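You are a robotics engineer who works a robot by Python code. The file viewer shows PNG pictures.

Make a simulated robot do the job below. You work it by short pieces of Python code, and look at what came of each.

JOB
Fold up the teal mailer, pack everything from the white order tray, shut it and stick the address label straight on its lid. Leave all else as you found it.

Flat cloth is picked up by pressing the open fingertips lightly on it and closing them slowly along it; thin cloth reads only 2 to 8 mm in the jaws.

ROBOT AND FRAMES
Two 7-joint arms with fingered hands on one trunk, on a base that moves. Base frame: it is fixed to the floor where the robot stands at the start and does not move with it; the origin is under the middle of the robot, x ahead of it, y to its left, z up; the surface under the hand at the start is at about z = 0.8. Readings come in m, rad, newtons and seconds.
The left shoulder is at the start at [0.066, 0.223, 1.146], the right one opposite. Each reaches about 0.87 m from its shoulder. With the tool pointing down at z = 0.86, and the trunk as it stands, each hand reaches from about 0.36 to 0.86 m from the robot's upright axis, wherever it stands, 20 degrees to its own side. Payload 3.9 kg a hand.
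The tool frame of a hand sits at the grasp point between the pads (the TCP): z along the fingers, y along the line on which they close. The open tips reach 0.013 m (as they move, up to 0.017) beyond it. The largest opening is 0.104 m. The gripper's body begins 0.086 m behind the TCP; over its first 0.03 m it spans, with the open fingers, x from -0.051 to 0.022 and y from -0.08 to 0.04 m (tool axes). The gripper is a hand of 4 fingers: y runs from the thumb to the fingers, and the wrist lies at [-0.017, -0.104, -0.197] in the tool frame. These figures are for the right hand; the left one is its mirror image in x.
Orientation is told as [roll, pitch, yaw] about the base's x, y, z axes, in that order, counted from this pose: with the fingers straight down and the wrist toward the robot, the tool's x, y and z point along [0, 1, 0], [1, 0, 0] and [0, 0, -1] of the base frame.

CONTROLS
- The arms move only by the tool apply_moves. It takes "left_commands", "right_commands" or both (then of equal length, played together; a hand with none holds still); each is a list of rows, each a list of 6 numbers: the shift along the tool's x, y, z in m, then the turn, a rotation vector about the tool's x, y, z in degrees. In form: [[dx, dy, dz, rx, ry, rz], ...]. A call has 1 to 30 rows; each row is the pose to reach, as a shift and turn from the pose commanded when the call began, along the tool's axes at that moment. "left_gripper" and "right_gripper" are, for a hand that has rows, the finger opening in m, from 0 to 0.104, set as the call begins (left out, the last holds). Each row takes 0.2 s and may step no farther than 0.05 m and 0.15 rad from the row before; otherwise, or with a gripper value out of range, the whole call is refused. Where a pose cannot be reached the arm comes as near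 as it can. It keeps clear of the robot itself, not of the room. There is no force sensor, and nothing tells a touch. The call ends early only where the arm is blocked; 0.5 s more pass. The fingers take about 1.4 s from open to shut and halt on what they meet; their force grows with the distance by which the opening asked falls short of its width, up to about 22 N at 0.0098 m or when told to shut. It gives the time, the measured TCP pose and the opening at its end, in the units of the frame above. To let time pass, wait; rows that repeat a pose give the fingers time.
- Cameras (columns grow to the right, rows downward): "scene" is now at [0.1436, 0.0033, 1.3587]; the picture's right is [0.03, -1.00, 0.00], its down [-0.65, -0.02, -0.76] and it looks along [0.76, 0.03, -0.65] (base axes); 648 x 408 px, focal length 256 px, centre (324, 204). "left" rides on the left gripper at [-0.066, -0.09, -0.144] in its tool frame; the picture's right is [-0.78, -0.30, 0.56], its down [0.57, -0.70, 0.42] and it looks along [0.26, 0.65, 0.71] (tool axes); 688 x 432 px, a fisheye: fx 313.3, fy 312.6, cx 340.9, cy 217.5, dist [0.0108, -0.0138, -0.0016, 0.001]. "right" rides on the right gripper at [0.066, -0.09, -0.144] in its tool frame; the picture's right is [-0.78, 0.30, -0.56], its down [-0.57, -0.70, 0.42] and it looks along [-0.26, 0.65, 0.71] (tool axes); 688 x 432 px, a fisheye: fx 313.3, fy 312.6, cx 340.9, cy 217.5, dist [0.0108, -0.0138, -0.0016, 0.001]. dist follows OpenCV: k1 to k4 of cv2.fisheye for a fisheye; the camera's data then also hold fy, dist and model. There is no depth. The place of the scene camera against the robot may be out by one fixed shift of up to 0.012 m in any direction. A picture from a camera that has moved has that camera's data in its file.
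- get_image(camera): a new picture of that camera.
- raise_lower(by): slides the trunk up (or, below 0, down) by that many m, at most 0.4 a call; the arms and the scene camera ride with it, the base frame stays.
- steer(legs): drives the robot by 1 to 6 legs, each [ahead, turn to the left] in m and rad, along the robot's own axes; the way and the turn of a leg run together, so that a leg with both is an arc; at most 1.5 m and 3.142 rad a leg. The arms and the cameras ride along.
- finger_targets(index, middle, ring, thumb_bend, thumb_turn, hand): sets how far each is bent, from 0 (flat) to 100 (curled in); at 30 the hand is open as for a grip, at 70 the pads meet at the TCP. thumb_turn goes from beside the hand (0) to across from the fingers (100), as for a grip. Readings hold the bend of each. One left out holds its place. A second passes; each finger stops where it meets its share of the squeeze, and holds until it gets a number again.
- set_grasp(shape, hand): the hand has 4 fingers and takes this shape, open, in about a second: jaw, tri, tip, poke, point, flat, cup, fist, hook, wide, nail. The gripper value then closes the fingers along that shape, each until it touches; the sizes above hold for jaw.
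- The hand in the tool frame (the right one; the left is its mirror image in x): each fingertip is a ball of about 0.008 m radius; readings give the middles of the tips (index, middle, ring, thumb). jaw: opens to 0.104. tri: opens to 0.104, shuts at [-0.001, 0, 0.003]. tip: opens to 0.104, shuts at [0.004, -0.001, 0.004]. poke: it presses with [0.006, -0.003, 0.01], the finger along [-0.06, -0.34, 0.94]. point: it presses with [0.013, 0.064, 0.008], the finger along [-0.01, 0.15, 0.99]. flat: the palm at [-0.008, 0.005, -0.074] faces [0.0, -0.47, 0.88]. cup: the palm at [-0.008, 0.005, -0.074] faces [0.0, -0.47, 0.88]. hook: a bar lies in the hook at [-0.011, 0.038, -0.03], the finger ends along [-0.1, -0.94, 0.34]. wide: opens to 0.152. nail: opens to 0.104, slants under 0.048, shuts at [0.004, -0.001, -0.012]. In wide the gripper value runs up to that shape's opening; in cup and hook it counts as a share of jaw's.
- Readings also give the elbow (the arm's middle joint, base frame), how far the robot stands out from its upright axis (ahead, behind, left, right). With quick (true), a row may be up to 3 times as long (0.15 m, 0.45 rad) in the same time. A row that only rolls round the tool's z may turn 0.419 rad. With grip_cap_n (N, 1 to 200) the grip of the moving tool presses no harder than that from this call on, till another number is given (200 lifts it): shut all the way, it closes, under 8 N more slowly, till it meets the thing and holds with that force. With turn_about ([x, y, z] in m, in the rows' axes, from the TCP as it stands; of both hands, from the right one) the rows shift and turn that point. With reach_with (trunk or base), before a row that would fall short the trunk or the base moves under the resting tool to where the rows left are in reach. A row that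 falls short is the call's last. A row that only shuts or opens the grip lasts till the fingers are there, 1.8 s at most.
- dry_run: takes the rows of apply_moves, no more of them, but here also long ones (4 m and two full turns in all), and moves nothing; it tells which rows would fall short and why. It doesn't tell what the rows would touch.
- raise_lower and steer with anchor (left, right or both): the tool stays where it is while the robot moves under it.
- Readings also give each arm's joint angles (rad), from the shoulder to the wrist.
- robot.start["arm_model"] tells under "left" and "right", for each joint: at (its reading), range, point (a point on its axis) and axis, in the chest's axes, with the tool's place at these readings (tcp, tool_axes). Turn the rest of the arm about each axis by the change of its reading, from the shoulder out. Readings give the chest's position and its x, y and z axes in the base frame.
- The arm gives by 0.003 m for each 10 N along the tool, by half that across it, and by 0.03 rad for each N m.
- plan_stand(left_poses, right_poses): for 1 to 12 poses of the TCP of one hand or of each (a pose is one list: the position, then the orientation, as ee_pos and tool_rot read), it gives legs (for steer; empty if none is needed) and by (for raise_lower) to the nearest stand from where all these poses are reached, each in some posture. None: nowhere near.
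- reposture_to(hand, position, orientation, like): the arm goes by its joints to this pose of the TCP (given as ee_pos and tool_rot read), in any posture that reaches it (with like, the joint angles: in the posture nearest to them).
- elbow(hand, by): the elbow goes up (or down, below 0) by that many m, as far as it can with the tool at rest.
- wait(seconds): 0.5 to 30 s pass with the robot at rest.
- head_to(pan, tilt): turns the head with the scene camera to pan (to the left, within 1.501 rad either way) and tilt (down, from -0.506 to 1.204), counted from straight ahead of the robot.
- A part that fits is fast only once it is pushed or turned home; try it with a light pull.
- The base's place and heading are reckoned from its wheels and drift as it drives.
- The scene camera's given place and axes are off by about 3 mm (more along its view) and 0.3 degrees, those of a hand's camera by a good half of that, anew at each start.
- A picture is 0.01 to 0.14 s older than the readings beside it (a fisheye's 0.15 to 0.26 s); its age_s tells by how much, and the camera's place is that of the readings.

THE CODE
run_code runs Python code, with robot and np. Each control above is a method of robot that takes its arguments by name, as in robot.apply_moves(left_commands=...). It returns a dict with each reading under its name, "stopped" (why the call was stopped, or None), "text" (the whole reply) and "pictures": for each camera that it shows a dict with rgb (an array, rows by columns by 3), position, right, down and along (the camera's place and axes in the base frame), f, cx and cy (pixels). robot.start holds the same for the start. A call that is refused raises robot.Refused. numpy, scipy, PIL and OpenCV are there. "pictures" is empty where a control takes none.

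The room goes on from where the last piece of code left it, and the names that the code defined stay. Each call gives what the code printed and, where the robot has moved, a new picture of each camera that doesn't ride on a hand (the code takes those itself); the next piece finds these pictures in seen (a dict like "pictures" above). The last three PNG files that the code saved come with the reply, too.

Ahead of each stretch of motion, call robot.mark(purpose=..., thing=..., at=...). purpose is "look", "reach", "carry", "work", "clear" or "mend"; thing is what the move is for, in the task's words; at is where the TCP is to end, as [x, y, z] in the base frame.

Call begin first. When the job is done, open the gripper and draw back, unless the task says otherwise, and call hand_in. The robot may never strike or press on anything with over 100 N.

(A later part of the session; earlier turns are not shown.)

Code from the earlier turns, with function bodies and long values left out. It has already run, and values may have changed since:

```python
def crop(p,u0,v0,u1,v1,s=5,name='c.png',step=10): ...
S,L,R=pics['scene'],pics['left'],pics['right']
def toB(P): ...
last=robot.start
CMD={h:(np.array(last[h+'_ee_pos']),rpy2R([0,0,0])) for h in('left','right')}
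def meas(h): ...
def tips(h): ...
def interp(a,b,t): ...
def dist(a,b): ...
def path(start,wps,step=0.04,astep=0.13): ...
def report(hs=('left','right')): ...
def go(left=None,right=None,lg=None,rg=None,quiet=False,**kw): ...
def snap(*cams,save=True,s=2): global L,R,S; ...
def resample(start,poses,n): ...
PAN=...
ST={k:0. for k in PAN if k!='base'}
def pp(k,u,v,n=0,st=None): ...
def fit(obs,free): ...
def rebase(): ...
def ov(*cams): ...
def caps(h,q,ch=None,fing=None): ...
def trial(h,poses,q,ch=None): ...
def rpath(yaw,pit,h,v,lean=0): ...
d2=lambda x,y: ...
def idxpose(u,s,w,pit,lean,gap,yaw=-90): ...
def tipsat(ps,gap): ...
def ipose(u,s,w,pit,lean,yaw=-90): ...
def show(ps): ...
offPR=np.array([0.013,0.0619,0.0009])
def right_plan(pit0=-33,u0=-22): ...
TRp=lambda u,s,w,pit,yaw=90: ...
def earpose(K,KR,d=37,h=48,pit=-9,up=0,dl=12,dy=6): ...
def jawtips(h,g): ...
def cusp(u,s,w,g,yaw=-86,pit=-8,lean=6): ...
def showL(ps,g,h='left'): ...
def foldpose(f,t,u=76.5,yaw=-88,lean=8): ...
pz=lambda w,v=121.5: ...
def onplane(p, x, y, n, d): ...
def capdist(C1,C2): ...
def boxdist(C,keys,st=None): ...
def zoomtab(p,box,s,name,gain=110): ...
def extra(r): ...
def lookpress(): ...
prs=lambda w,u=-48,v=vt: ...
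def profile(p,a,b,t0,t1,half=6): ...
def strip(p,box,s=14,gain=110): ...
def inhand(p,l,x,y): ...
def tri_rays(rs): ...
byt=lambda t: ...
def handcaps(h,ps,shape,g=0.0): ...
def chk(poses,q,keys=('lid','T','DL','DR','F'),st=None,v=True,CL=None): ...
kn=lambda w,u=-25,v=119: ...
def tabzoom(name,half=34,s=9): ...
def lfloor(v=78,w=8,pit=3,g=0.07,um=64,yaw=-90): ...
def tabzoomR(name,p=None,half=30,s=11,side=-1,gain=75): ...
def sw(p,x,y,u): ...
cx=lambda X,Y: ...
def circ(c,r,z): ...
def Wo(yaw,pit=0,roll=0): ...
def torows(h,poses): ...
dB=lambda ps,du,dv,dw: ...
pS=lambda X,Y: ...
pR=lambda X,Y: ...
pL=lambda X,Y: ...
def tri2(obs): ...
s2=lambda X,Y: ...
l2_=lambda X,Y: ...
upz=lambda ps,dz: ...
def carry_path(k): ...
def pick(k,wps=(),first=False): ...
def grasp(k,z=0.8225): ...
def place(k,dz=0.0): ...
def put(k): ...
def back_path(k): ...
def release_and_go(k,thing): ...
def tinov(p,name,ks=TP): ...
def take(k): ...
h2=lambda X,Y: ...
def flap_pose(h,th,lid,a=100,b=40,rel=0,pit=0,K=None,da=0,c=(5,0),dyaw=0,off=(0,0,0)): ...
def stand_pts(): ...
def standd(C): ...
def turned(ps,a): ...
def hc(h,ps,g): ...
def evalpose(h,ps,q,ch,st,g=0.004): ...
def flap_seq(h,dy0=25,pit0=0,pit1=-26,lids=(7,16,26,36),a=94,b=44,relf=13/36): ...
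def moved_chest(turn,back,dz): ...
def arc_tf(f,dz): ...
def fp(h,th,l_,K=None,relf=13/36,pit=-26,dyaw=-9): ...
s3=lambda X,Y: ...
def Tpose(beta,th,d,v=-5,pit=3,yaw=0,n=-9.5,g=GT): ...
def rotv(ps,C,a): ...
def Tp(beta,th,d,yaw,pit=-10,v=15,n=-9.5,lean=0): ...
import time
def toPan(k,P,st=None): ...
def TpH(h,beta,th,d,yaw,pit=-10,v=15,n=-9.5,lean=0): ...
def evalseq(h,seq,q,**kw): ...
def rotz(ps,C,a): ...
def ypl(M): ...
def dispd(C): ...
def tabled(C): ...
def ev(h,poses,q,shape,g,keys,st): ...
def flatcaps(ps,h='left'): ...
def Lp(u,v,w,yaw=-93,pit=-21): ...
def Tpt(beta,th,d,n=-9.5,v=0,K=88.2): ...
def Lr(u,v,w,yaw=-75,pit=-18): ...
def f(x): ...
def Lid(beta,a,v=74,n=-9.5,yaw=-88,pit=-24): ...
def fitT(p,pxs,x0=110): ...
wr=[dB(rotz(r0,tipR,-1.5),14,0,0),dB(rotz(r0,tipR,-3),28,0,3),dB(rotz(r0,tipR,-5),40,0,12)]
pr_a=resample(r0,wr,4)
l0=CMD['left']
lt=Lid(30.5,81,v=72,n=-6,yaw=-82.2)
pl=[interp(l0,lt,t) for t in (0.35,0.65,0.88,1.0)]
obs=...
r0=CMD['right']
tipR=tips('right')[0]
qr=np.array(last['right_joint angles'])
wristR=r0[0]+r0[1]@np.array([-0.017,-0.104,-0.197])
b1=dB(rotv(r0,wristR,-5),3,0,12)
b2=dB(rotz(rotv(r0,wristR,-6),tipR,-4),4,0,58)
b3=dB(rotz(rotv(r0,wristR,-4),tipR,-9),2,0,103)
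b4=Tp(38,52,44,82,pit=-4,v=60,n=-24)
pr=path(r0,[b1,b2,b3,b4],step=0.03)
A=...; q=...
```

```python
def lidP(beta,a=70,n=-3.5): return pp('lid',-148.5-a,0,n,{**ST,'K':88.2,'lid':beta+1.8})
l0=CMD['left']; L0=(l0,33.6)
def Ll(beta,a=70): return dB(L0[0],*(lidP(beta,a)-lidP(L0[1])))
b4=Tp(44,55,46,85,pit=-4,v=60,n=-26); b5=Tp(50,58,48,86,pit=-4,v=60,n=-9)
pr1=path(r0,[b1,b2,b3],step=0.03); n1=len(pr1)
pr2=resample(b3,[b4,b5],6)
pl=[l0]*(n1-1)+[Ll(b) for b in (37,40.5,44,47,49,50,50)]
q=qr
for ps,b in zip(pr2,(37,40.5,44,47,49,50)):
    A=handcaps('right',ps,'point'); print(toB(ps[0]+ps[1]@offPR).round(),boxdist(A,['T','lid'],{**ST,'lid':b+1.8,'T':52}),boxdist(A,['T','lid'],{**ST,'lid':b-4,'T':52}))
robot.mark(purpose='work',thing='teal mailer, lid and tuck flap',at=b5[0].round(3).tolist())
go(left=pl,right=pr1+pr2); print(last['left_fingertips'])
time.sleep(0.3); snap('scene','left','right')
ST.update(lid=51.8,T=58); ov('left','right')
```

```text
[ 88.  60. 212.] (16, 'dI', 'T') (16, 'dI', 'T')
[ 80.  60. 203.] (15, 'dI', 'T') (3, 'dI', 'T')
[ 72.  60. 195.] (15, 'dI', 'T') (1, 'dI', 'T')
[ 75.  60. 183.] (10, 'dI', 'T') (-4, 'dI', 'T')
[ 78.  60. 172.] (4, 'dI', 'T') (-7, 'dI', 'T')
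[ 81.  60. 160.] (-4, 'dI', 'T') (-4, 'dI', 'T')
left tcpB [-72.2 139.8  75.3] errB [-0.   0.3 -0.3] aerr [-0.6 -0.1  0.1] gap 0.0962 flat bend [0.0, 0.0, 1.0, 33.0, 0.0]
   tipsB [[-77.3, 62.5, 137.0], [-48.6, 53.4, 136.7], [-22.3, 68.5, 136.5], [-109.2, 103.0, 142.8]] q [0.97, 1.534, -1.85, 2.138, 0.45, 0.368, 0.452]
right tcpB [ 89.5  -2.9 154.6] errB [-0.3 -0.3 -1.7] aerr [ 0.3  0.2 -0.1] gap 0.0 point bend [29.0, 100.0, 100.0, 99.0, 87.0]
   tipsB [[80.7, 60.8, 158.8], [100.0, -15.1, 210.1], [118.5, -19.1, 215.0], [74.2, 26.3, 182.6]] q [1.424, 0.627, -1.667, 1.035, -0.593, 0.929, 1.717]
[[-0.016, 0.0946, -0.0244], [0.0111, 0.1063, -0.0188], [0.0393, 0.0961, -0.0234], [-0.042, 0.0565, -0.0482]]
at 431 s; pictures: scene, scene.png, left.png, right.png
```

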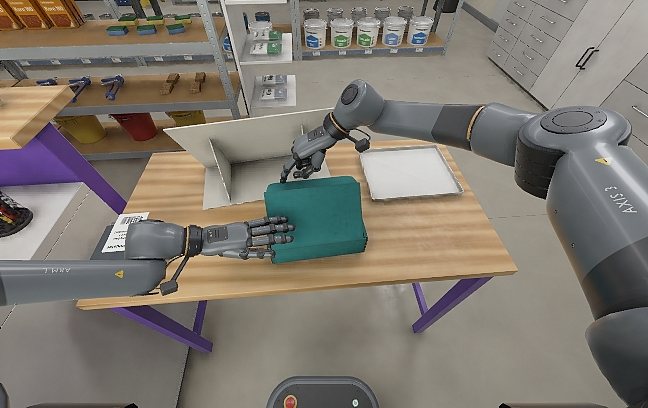

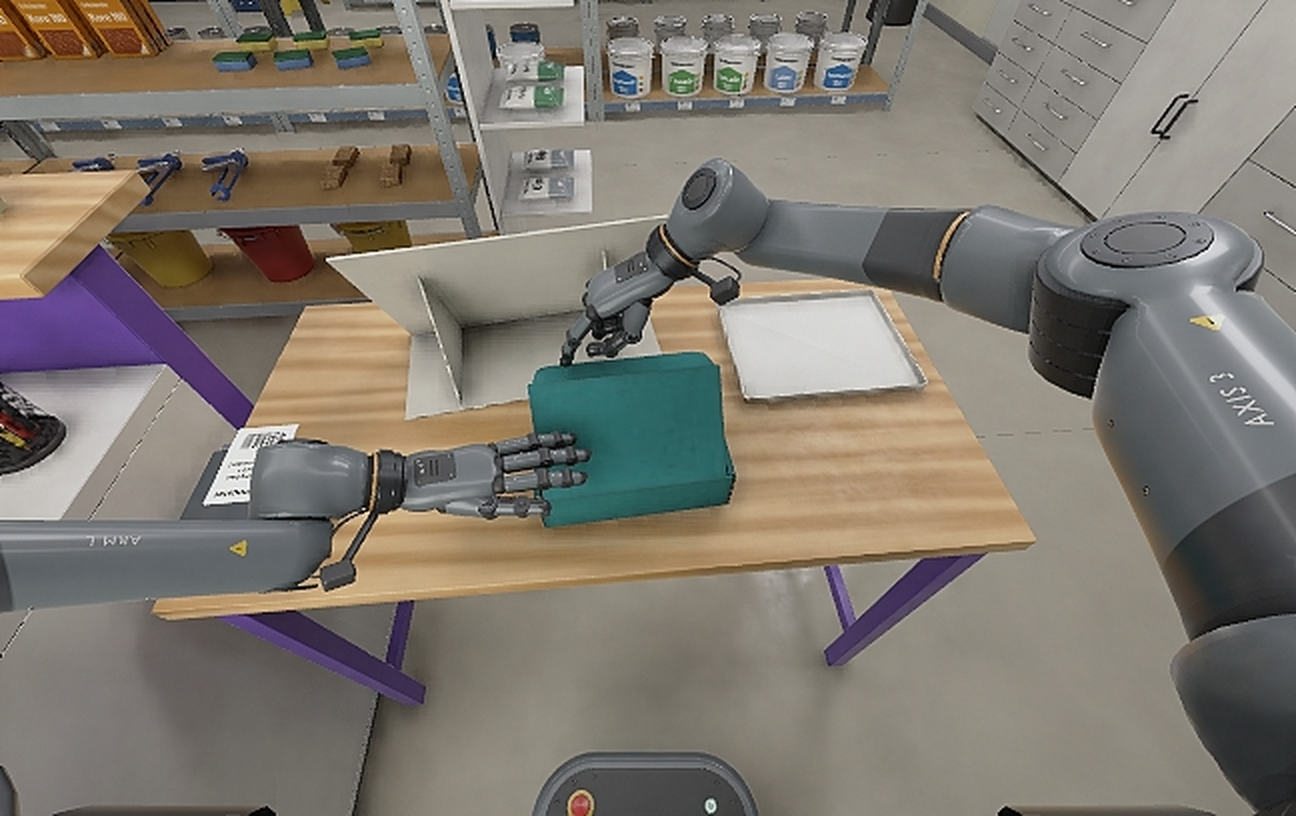

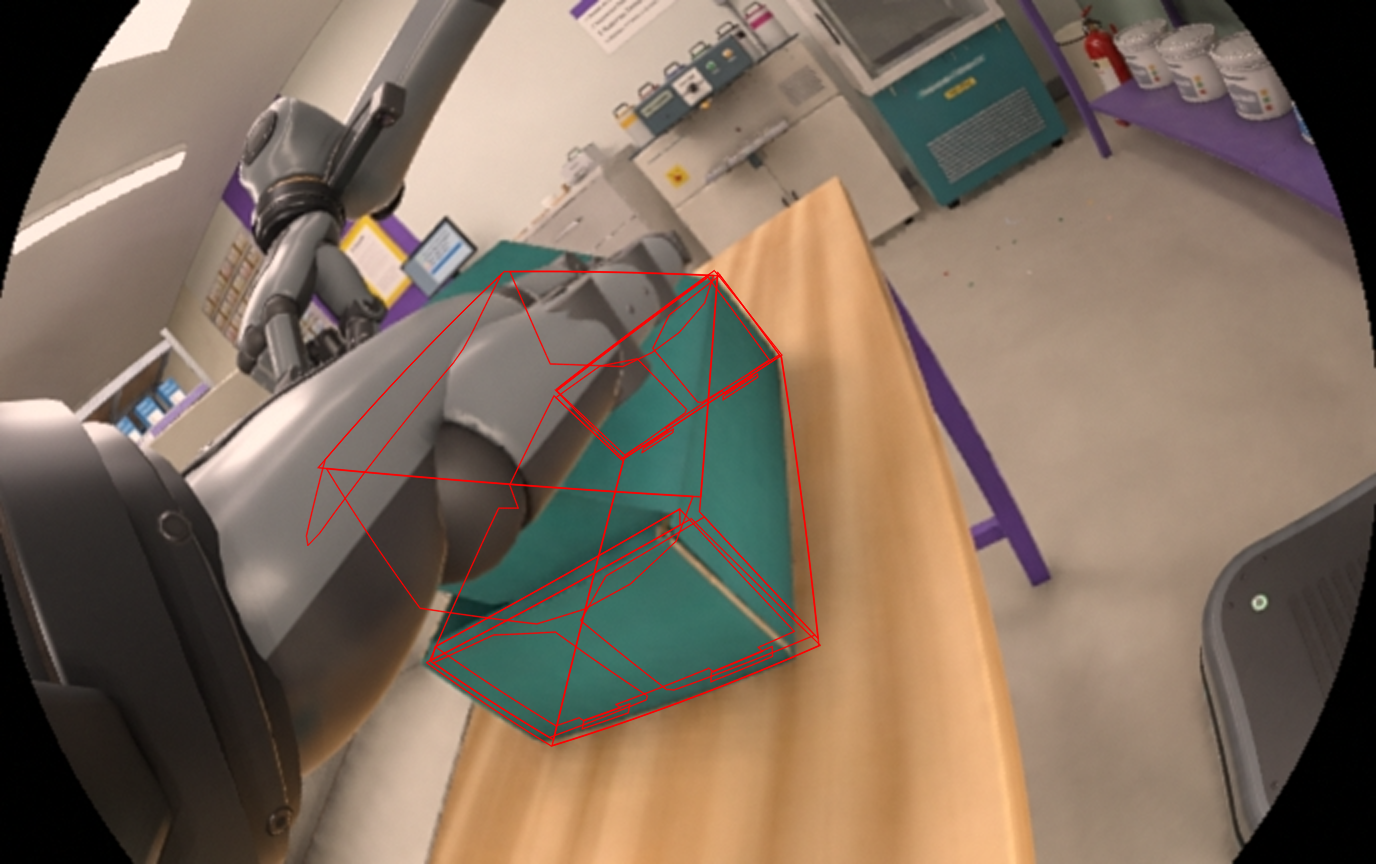

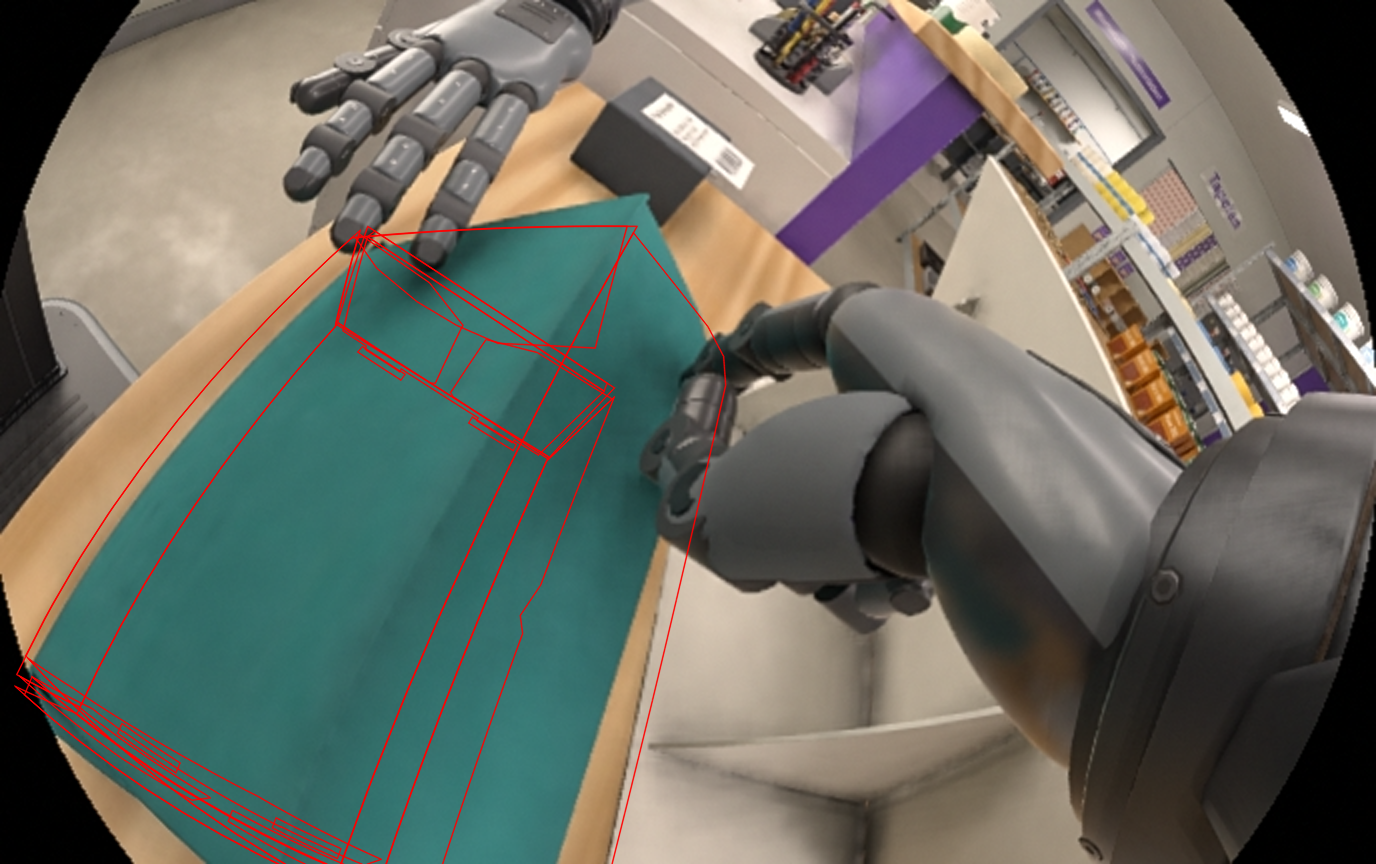

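```python
obs=[(L,(794,657),'base',(-73.4,124.5)),(L,(543,742),'base',(73.4,124.5)),(L,(662,533),'K',(-148.5,121)),(L,(777,357),'base',(-73.4,-124.5)),(L,(500,241),'lid',(-290,-113.5)),
(R,(647,195),'lid',(-290,113.5)),
(S,(720,365),'lid',(-290,-113.5)),(S,(528,384),'lid',(-290,113.5)),(S,(728,502),'base',(-73.4,-124.5)),(S,(546,527),'base',(-73.4,124.5))]
ST['lid']=42
fit(obs,['du','dv','da','lid','pit','dw']); rebase()
fitT(R,[(657,550),(610,700),(565,840)],70)
print('beta',ST['K']-90+ST['lid'],'edge',pp('T',-358,0).round(1))
print('left tips in lid',toPan('lid',toB(tips('left'))).round(1)); print('right tips in T',toPan('T',toB(tips('right'))).round(1))
print(PAN['DL'])
ov('left'); crop(L,200,230,400,390,6,'c2.png'); crop(R,0,300,150,432,7,'c.png')
```

```text
{'du': 8.1, 'dv': -3.2, 'da': -2.1, 'lid': 40.5, 'pit': 1.3, 'dw': -2.4} res [1.8 1.  1.8 0.7 0.3 1.8 1.  0.5 1.4 0.7]
{'c': array([ 0.63843198, -0.17539047]), 'a': 14.24530704820656, 'z': 0.8035}
T [78.9] [0.2 0.2 0.6]
beta 38.71930468945266 edge [ 76.3   0.  149.9]
left tips in lid [[-187.8   62.6  -50.7]
 [-206.1   54.6  -28.3]
 [-222.6   70.5   -8.4]
 [-170.8  101.9  -80. ]]
right tips in T [[-348.3   66.6   -4.8]
 [-342.9   -8.6  -60.3]
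 [-356.9  -11.9  -73.6]
 [-332.3   31.9  -23.1]]
('lid', (0, 113.5), (1, 0), [(-151, 113.5), (-156, 132), (-172, 153), (-190, 168), (-210, 179), (-261, 179), (-286, 113.5)])
at 431 s; pictures: left.png, c2.png, c.png
```

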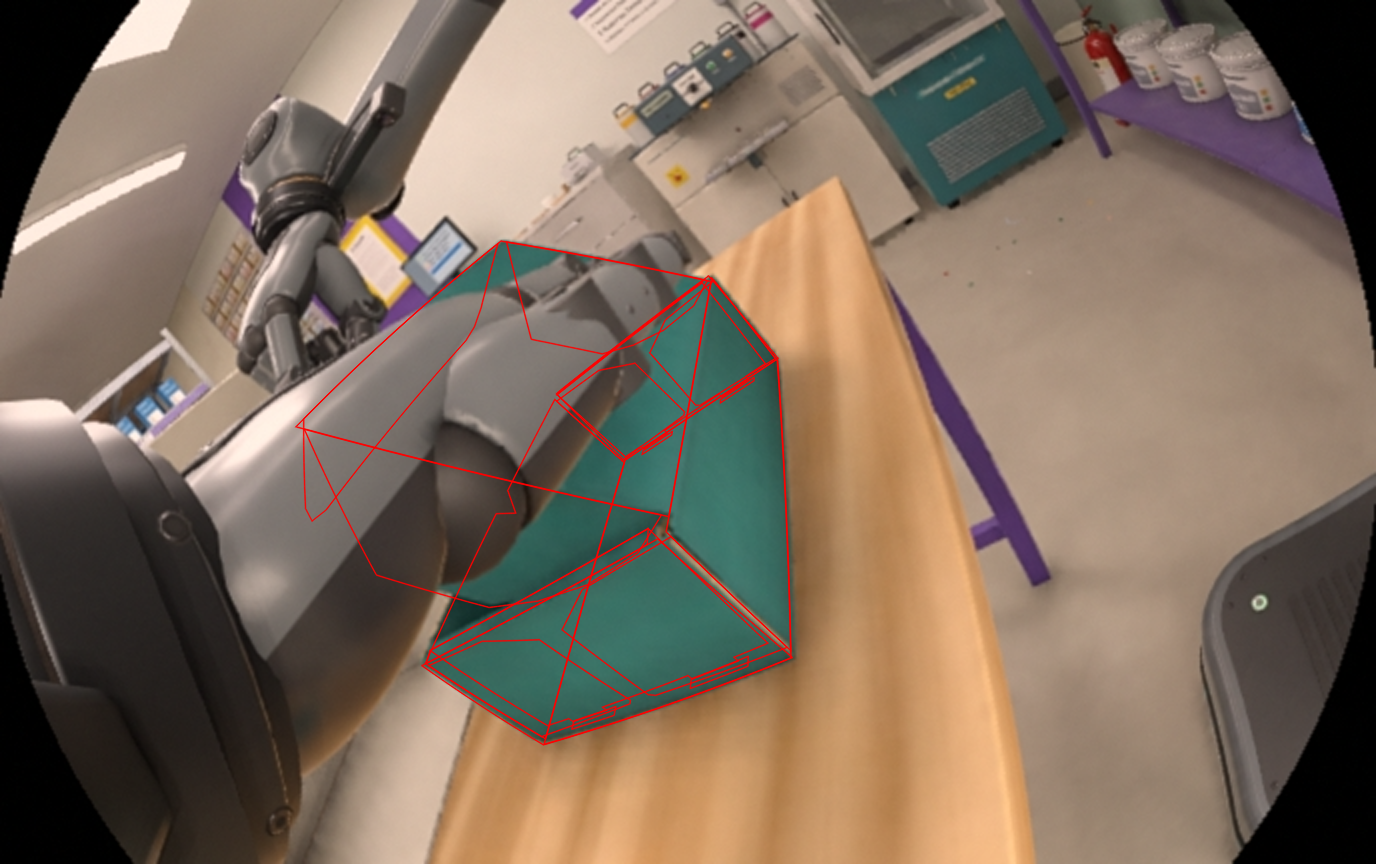

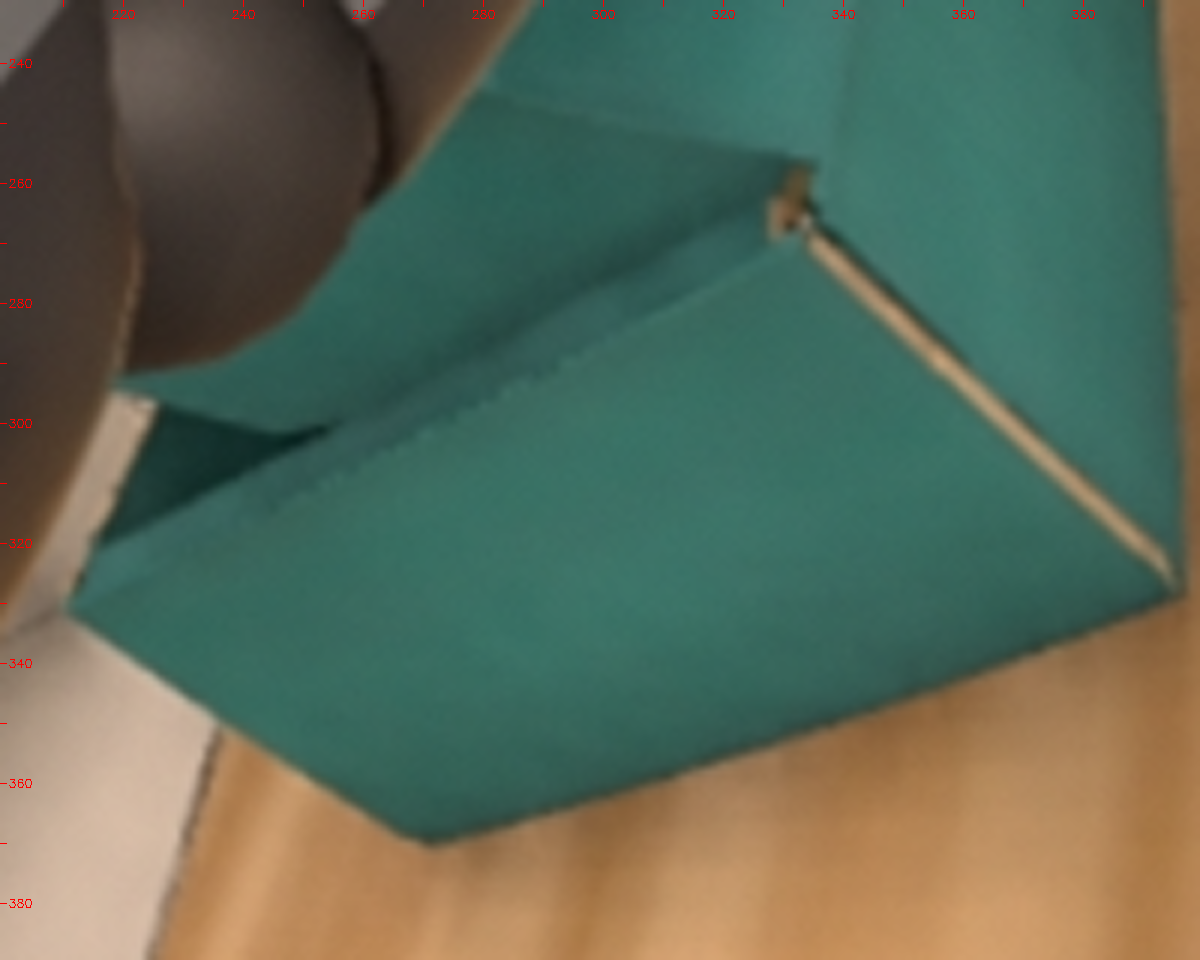

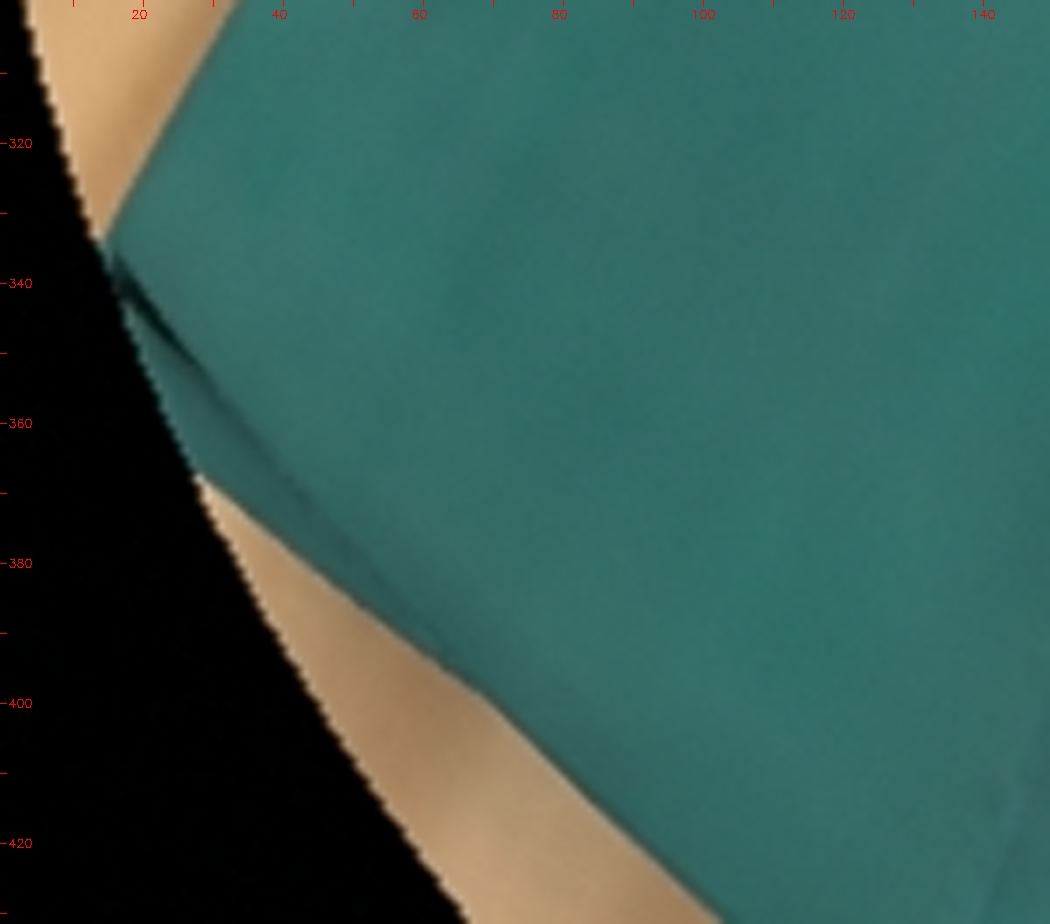

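```python
ST.update(lid=41.5,pit=0,dw=0)
print(toPan('lid',toB(tips('left'))[2]).round(1),toPan('T',toB(tips('right'))[0]).round(1),ypl(CMD['right'][1]))
l0=CMD['left']
def lidP(beta,a=74,n=-8): return pp('lid',-148.5-a,0,n,{**ST,'K':88.2,'lid':beta+1.8})
def Ll(beta): return dB(l0,*(lidP(beta)-lidP(39.7)))
seq=[(42.5,75,53,88),(45.5,73,48,88),(48,76,46,89),(49.5,84,45,91),(51,92,45,93),(52,99,45,95),(53.5,104,45,96.5),(55,106,45,97.5)]
pl=[Ll(s[0]+(1 if i else 0)) for i,s in enumerate(seq)]; pr=[Tp(*s,pit=-4,v=66,n=-6 if s[1]<90 else -7) for s in seq]
print([round(dist(a,b)[0]*1000) for a,b in zip([CMD['right']]+pr,pr)])
q=evalseq('right',[seq[-1],(66,104,44,98)],np.array(last['right_joint angles']),v=66,pit=-4,n=-7)
```

```text
[-223.1   70.5   -6.3] [-350.9   66.6   -4.5] [88.1 -4.  -0. ]
[1, 4, 8, 9, 8, 6, 6, 4]
(55, 106, 45, 97.5) [17.71  0.    0.76  0.8 ] (35, 'dI', 'F') (6, 't2', 'T') (30, 'palmI', 'T') (59, 'wrist')
(66, 104, 44, 98) [12.81  0.    0.62  0.65] (8, 'dI', 'F') (2, 't2', 'T') (25, 'palmI', 'T') (50, 'wrist')
at 431 s; pictures: none, as the robot has not moved
```

```python
robot.mark(purpose='work',thing='teal mailer, lid and tuck flap',at=pr[-1][0].round(3).tolist())
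go(left=pl,right=pr); print(last['left_fingertips'])
time.sleep(0.3); snap('scene','left','right')
ST.update(lid=56.8,T=106); ov('left','right')
```

```text
left tcpB [-71.2 138.9  60.7] errB [-1.7 -0.8 -0.9] aerr [-0.7 -0.4 -0.3] gap 0.0962 flat bend [0.0, 0.0, 0.0, 33.0, 0.0]
   tipsB [[-74.4, 61.6, 122.5], [-45.5, 53.4, 122.4], [-19.5, 67.9, 124.3], [-107.5, 101.2, 128.1]] q [0.963, 1.475, -1.845, 2.058, 0.456, 0.398, 0.45]
right tcpB [ 81.6   7.  110.9] errB [-0.8  0.6 -1.6] aerr [ 0.4  0.4 -0.3] gap 0.0 point bend [29.0, 100.0, 100.0, 99.0, 87.0]
   tipsB [[60.5, 67.7, 115.4], [94.5, -3.1, 166.3], [113.4, -3.3, 171.2], [61.0, 32.6, 139.0]] q [1.356, 0.476, -1.672, 0.803, -0.56, 1.073, 1.496]
[[-0.016, 0.0946, -0.0244], [0.0111, 0.1063, -0.0188], [0.0392, 0.0981, -0.0246], [-0.042, 0.0565, -0.0482]]
at 433 s; pictures: scene, scene.png, left.png, right.png
```

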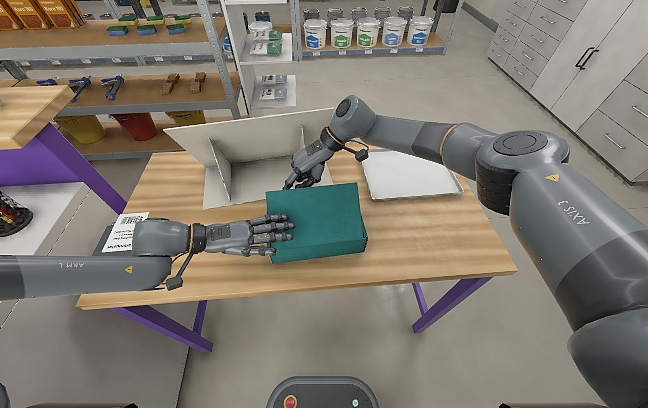

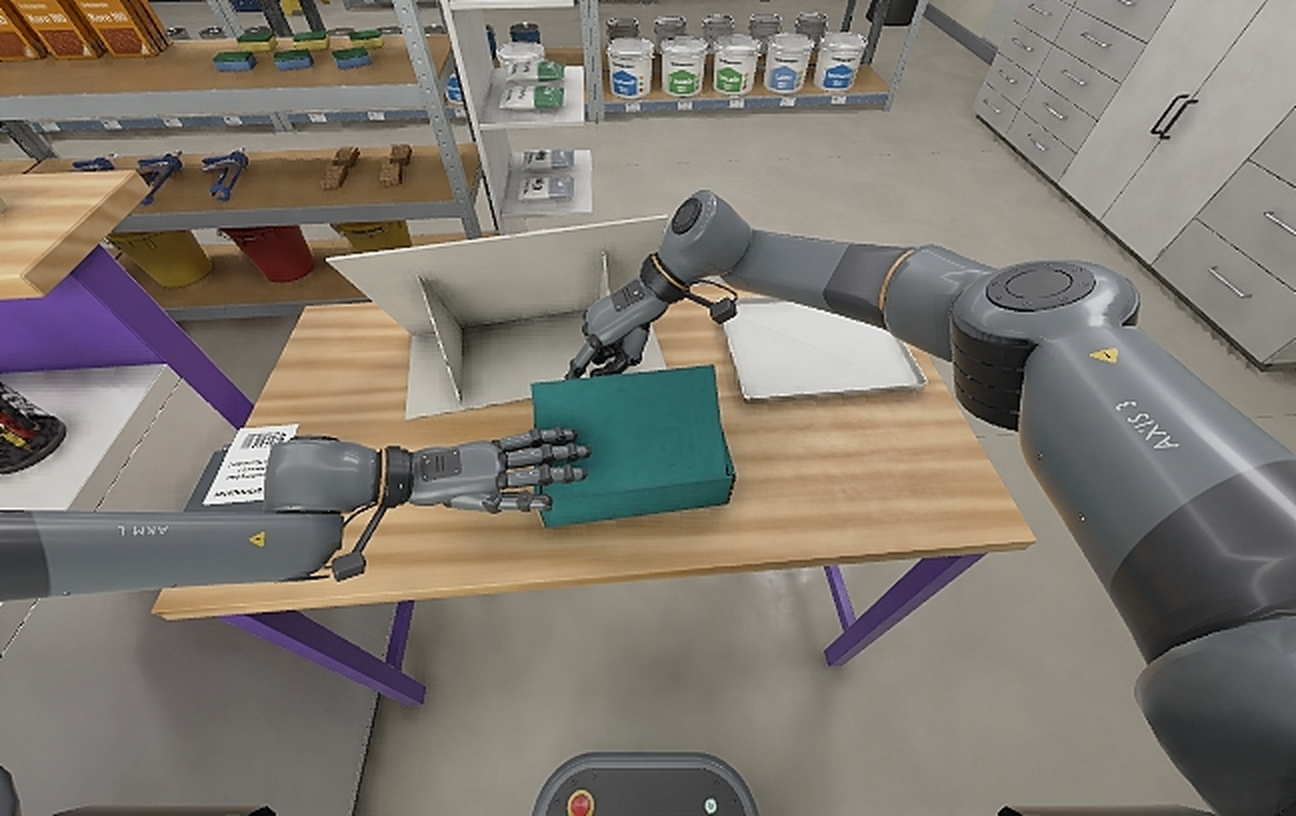

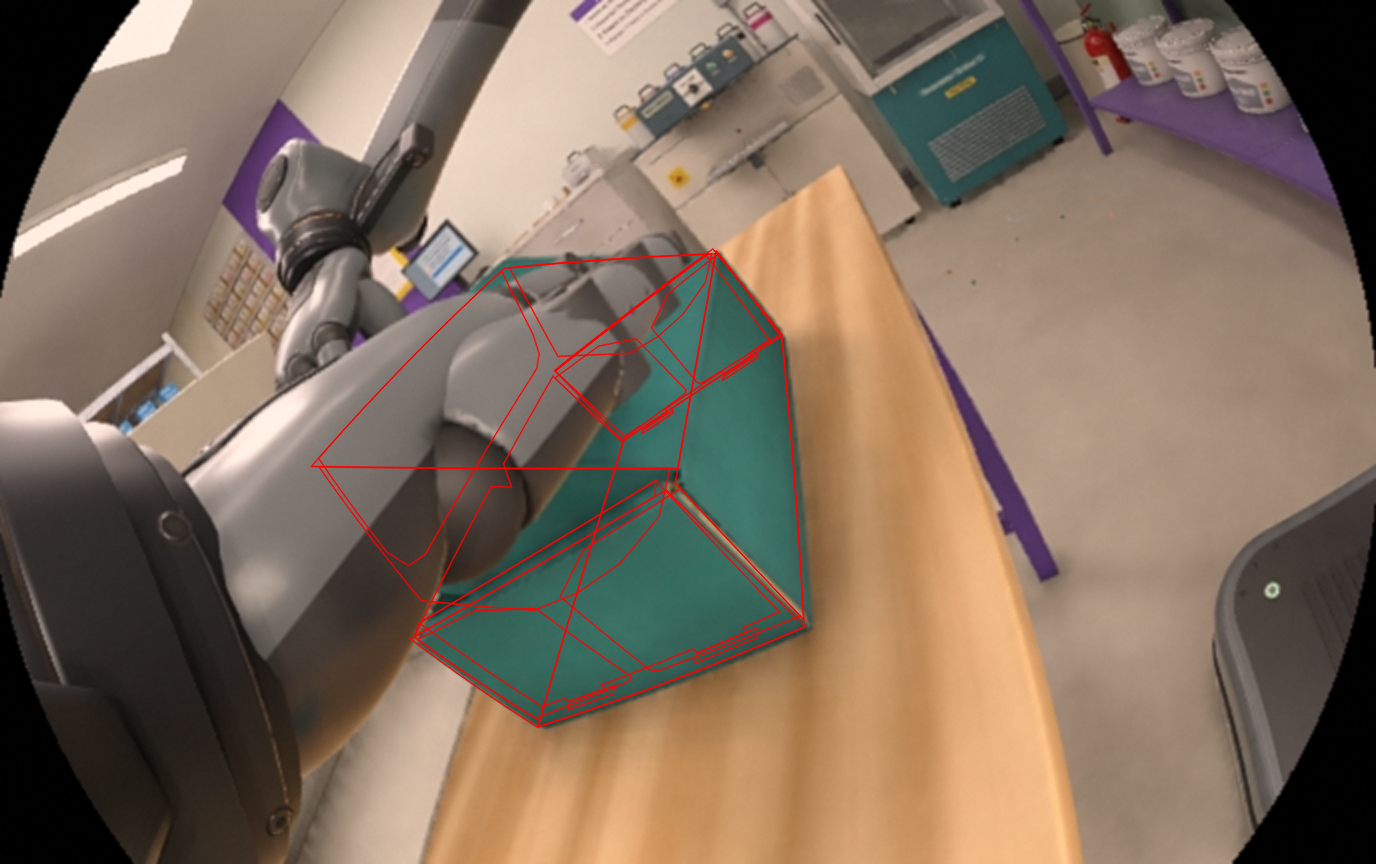

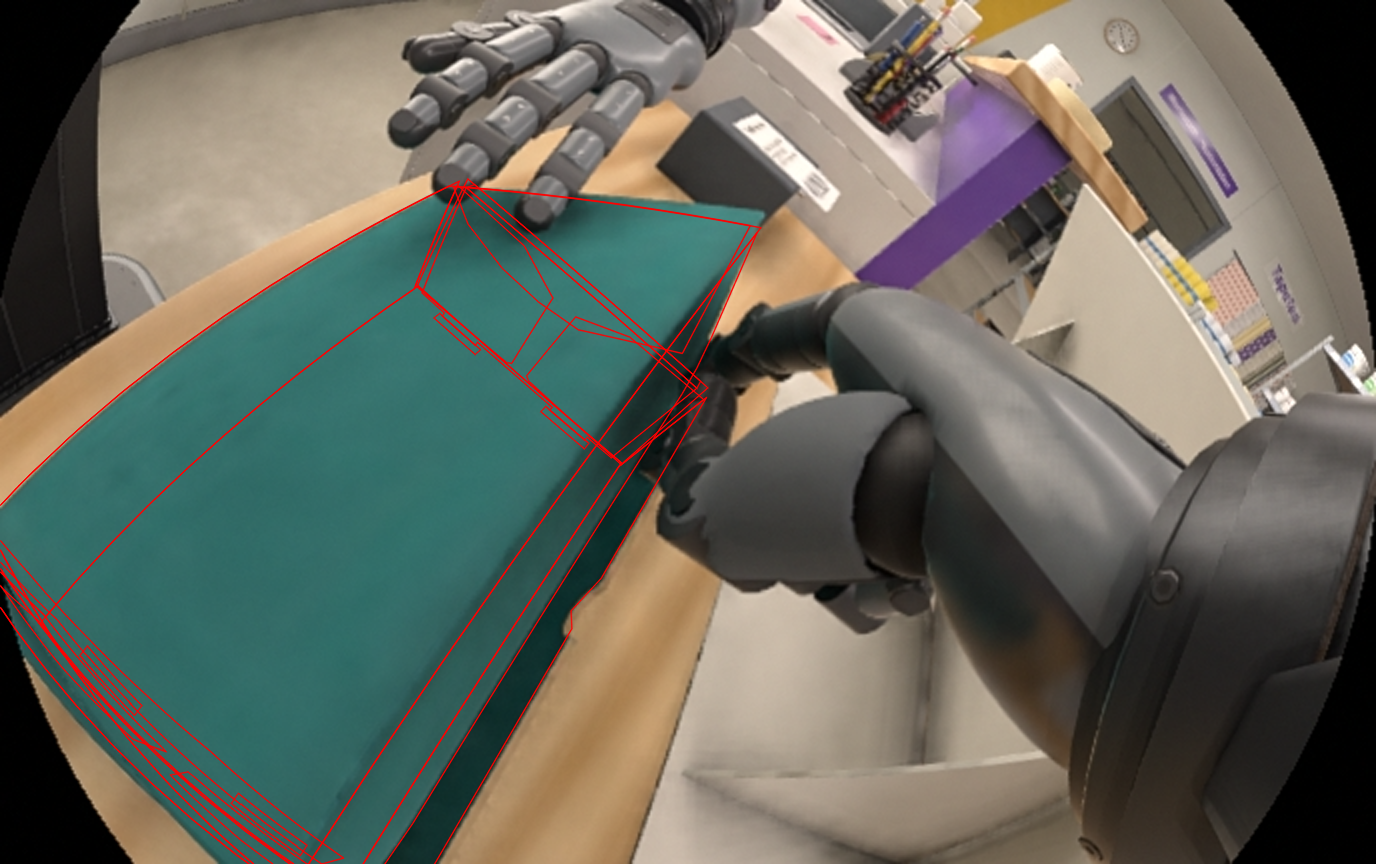

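```python
obs=[(L,(811,628),'base',(-73.4,124.5)),(L,(540,727),'base',(73.4,124.5)),(L,(672,490),'K',(-148.5,121)),(L,(785,338),'base',(-73.4,-124.5)),(L,(507,258),'lid',(-290,-113.5)),
(R,(764,213),'lid',(-290,113.5)),
(S,(714,366),'lid',(-290,-113.5)),(S,(531,384),'lid',(-290,113.5)),(S,(728,502),'base',(-73.4,-124.5)),(S,(546,527),'base',(-73.4,124.5))]
st0=dict(ST); fit(obs,['du','dv','da','lid'])
fitT(R,[(633,478),(520,650),(392,858)],106)
print('beta',ST['K']-90+ST['lid'],'edge',pp('T',-358,0).round(1))
print('left tips in lid',toPan('lid',toB(tips('left'))).round(1)); print('right tips in T',toPan('T',toB(tips('right'))).round(1))
ov('right')
for b in (56,60,62,64,66,68): print(b,pp('T',-358,0,-1.3,{**ST,'lid':b+1.8,'T':105})[[0,2]].round(), pp('T',-290-50,0,-8,{**ST,'lid':b+1.8,'T':105})[[0,2]].round())
print('F top inner',pp('F',148,0,1.3).round(1))
```

```text
{'du': -1.1, 'dv': 1.4, 'da': -0.5, 'lid': 54.6} res [3.6 1.4 1.6 1.7 1.5 0.9 0.9 0.3 2.1 1.1]
T [104.5] [ 0.6  0.7 18.7]
beta 52.80511090016176 edge [62.1  0.8 97.9]
left tips in lid [[-178.7   59.6  -36.6]
 [-201.7   51.6  -19. ]
 [-223.5   66.3   -4.8]
 [-155.4   98.8  -61.3]]
right tips in T [[-341.    66.9   -4.7]
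 [-307.4   -3.6  -56.4]
 [-310.2   -3.7  -75.7]
 [-319.5   31.8  -14.6]]
56 [64. 90.] [ 64. 110.]
60 [64. 81.] [ 66. 100.]
62 [65. 76.] [67. 95.]
64 [65. 71.] [68. 90.]
66 [64. 66.] [68. 85.]
68 [64. 61.] [68. 79.]
F top inner [73.8  0.7 74.6]
at 433 s; pictures: right.png
```

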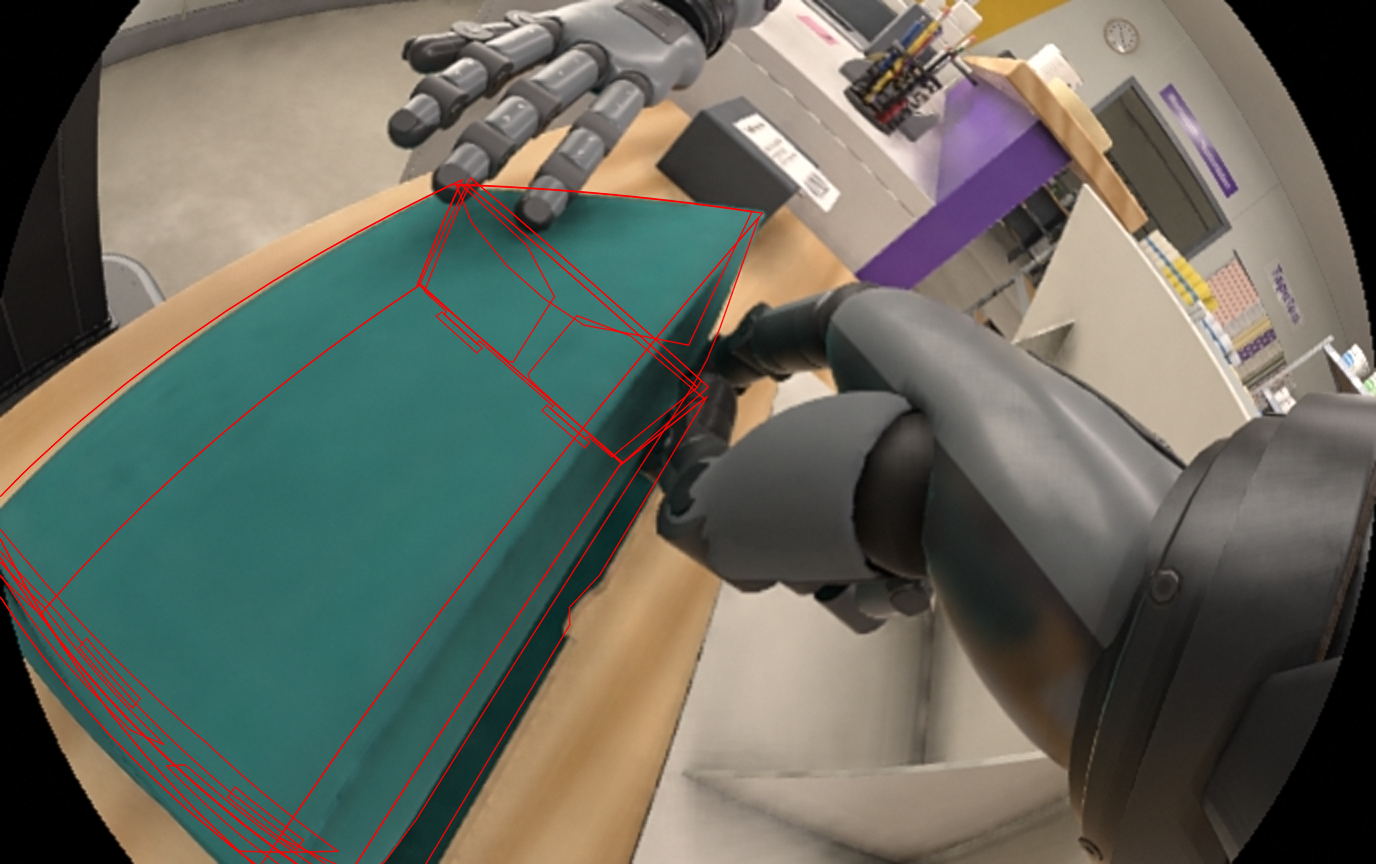

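```python
ST.update(st0); ST.update(lid=55.3,T=105)
seq=[(57.5,106,45,97.5),(60,106,45,97.5),(62.5,106,44.5,98),(65,105,44,98)]
pl=[Ll(b) for b in (59.5,63,66.5,69.5)]; pr=[Tp(*s,pit=-4,v=66,n=-7) for s in seq]
robot.mark(purpose='work',thing='teal mailer, tuck flap into the front wall',at=pr[-1][0].round(3).tolist())
go(left=pl,right=pr); print(last['left_fingertips'])
time.sleep(0.3); snap('scene','left','right')
ST.update(lid=67.8,T=105); ov('left','right'); crop(R,170,150,400,432,4,'c.png')
```

```text
left tcpB [-60.4 138.6  46.5] errB [-0.4 -1.1 -0.5] aerr [-1.  -1.1 -0.4] gap 0.0962 flat bend [0.0, 0.0, 0.0, 33.0, 0.0]
   tipsB [[-64.4, 61.8, 108.8], [-35.5, 53.5, 109.1], [-9.5, 67.9, 111.1], [-97.5, 101.5, 113.8]] q [0.946, 1.424, -1.834, 1.991, 0.468, 0.424, 0.435]
right tcpB [88.4  7.5 87.6] errB [-0.1  0.9 -1.7] aerr [-0.   0.1 -0.3] gap 0.0961 point bend [31.0, 100.0, 100.0, 99.0, 87.0]
   tipsB [[67.4, 67.2, 92.6], [101.2, -2.1, 143.1], [120.1, -2.1, 148.0], [67.5, 33.0, 115.5]] q [1.323, 0.396, -1.684, 0.674, -0.546, 1.1, 1.436]
[[-0.016, 0.0946, -0.0244], [0.0111, 0.1063, -0.0188], [0.0392, 0.0981, -0.0246], [-0.042, 0.0565, -0.0482]]
at 434 s; pictures: scene, left.png, right.png, c.png
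```

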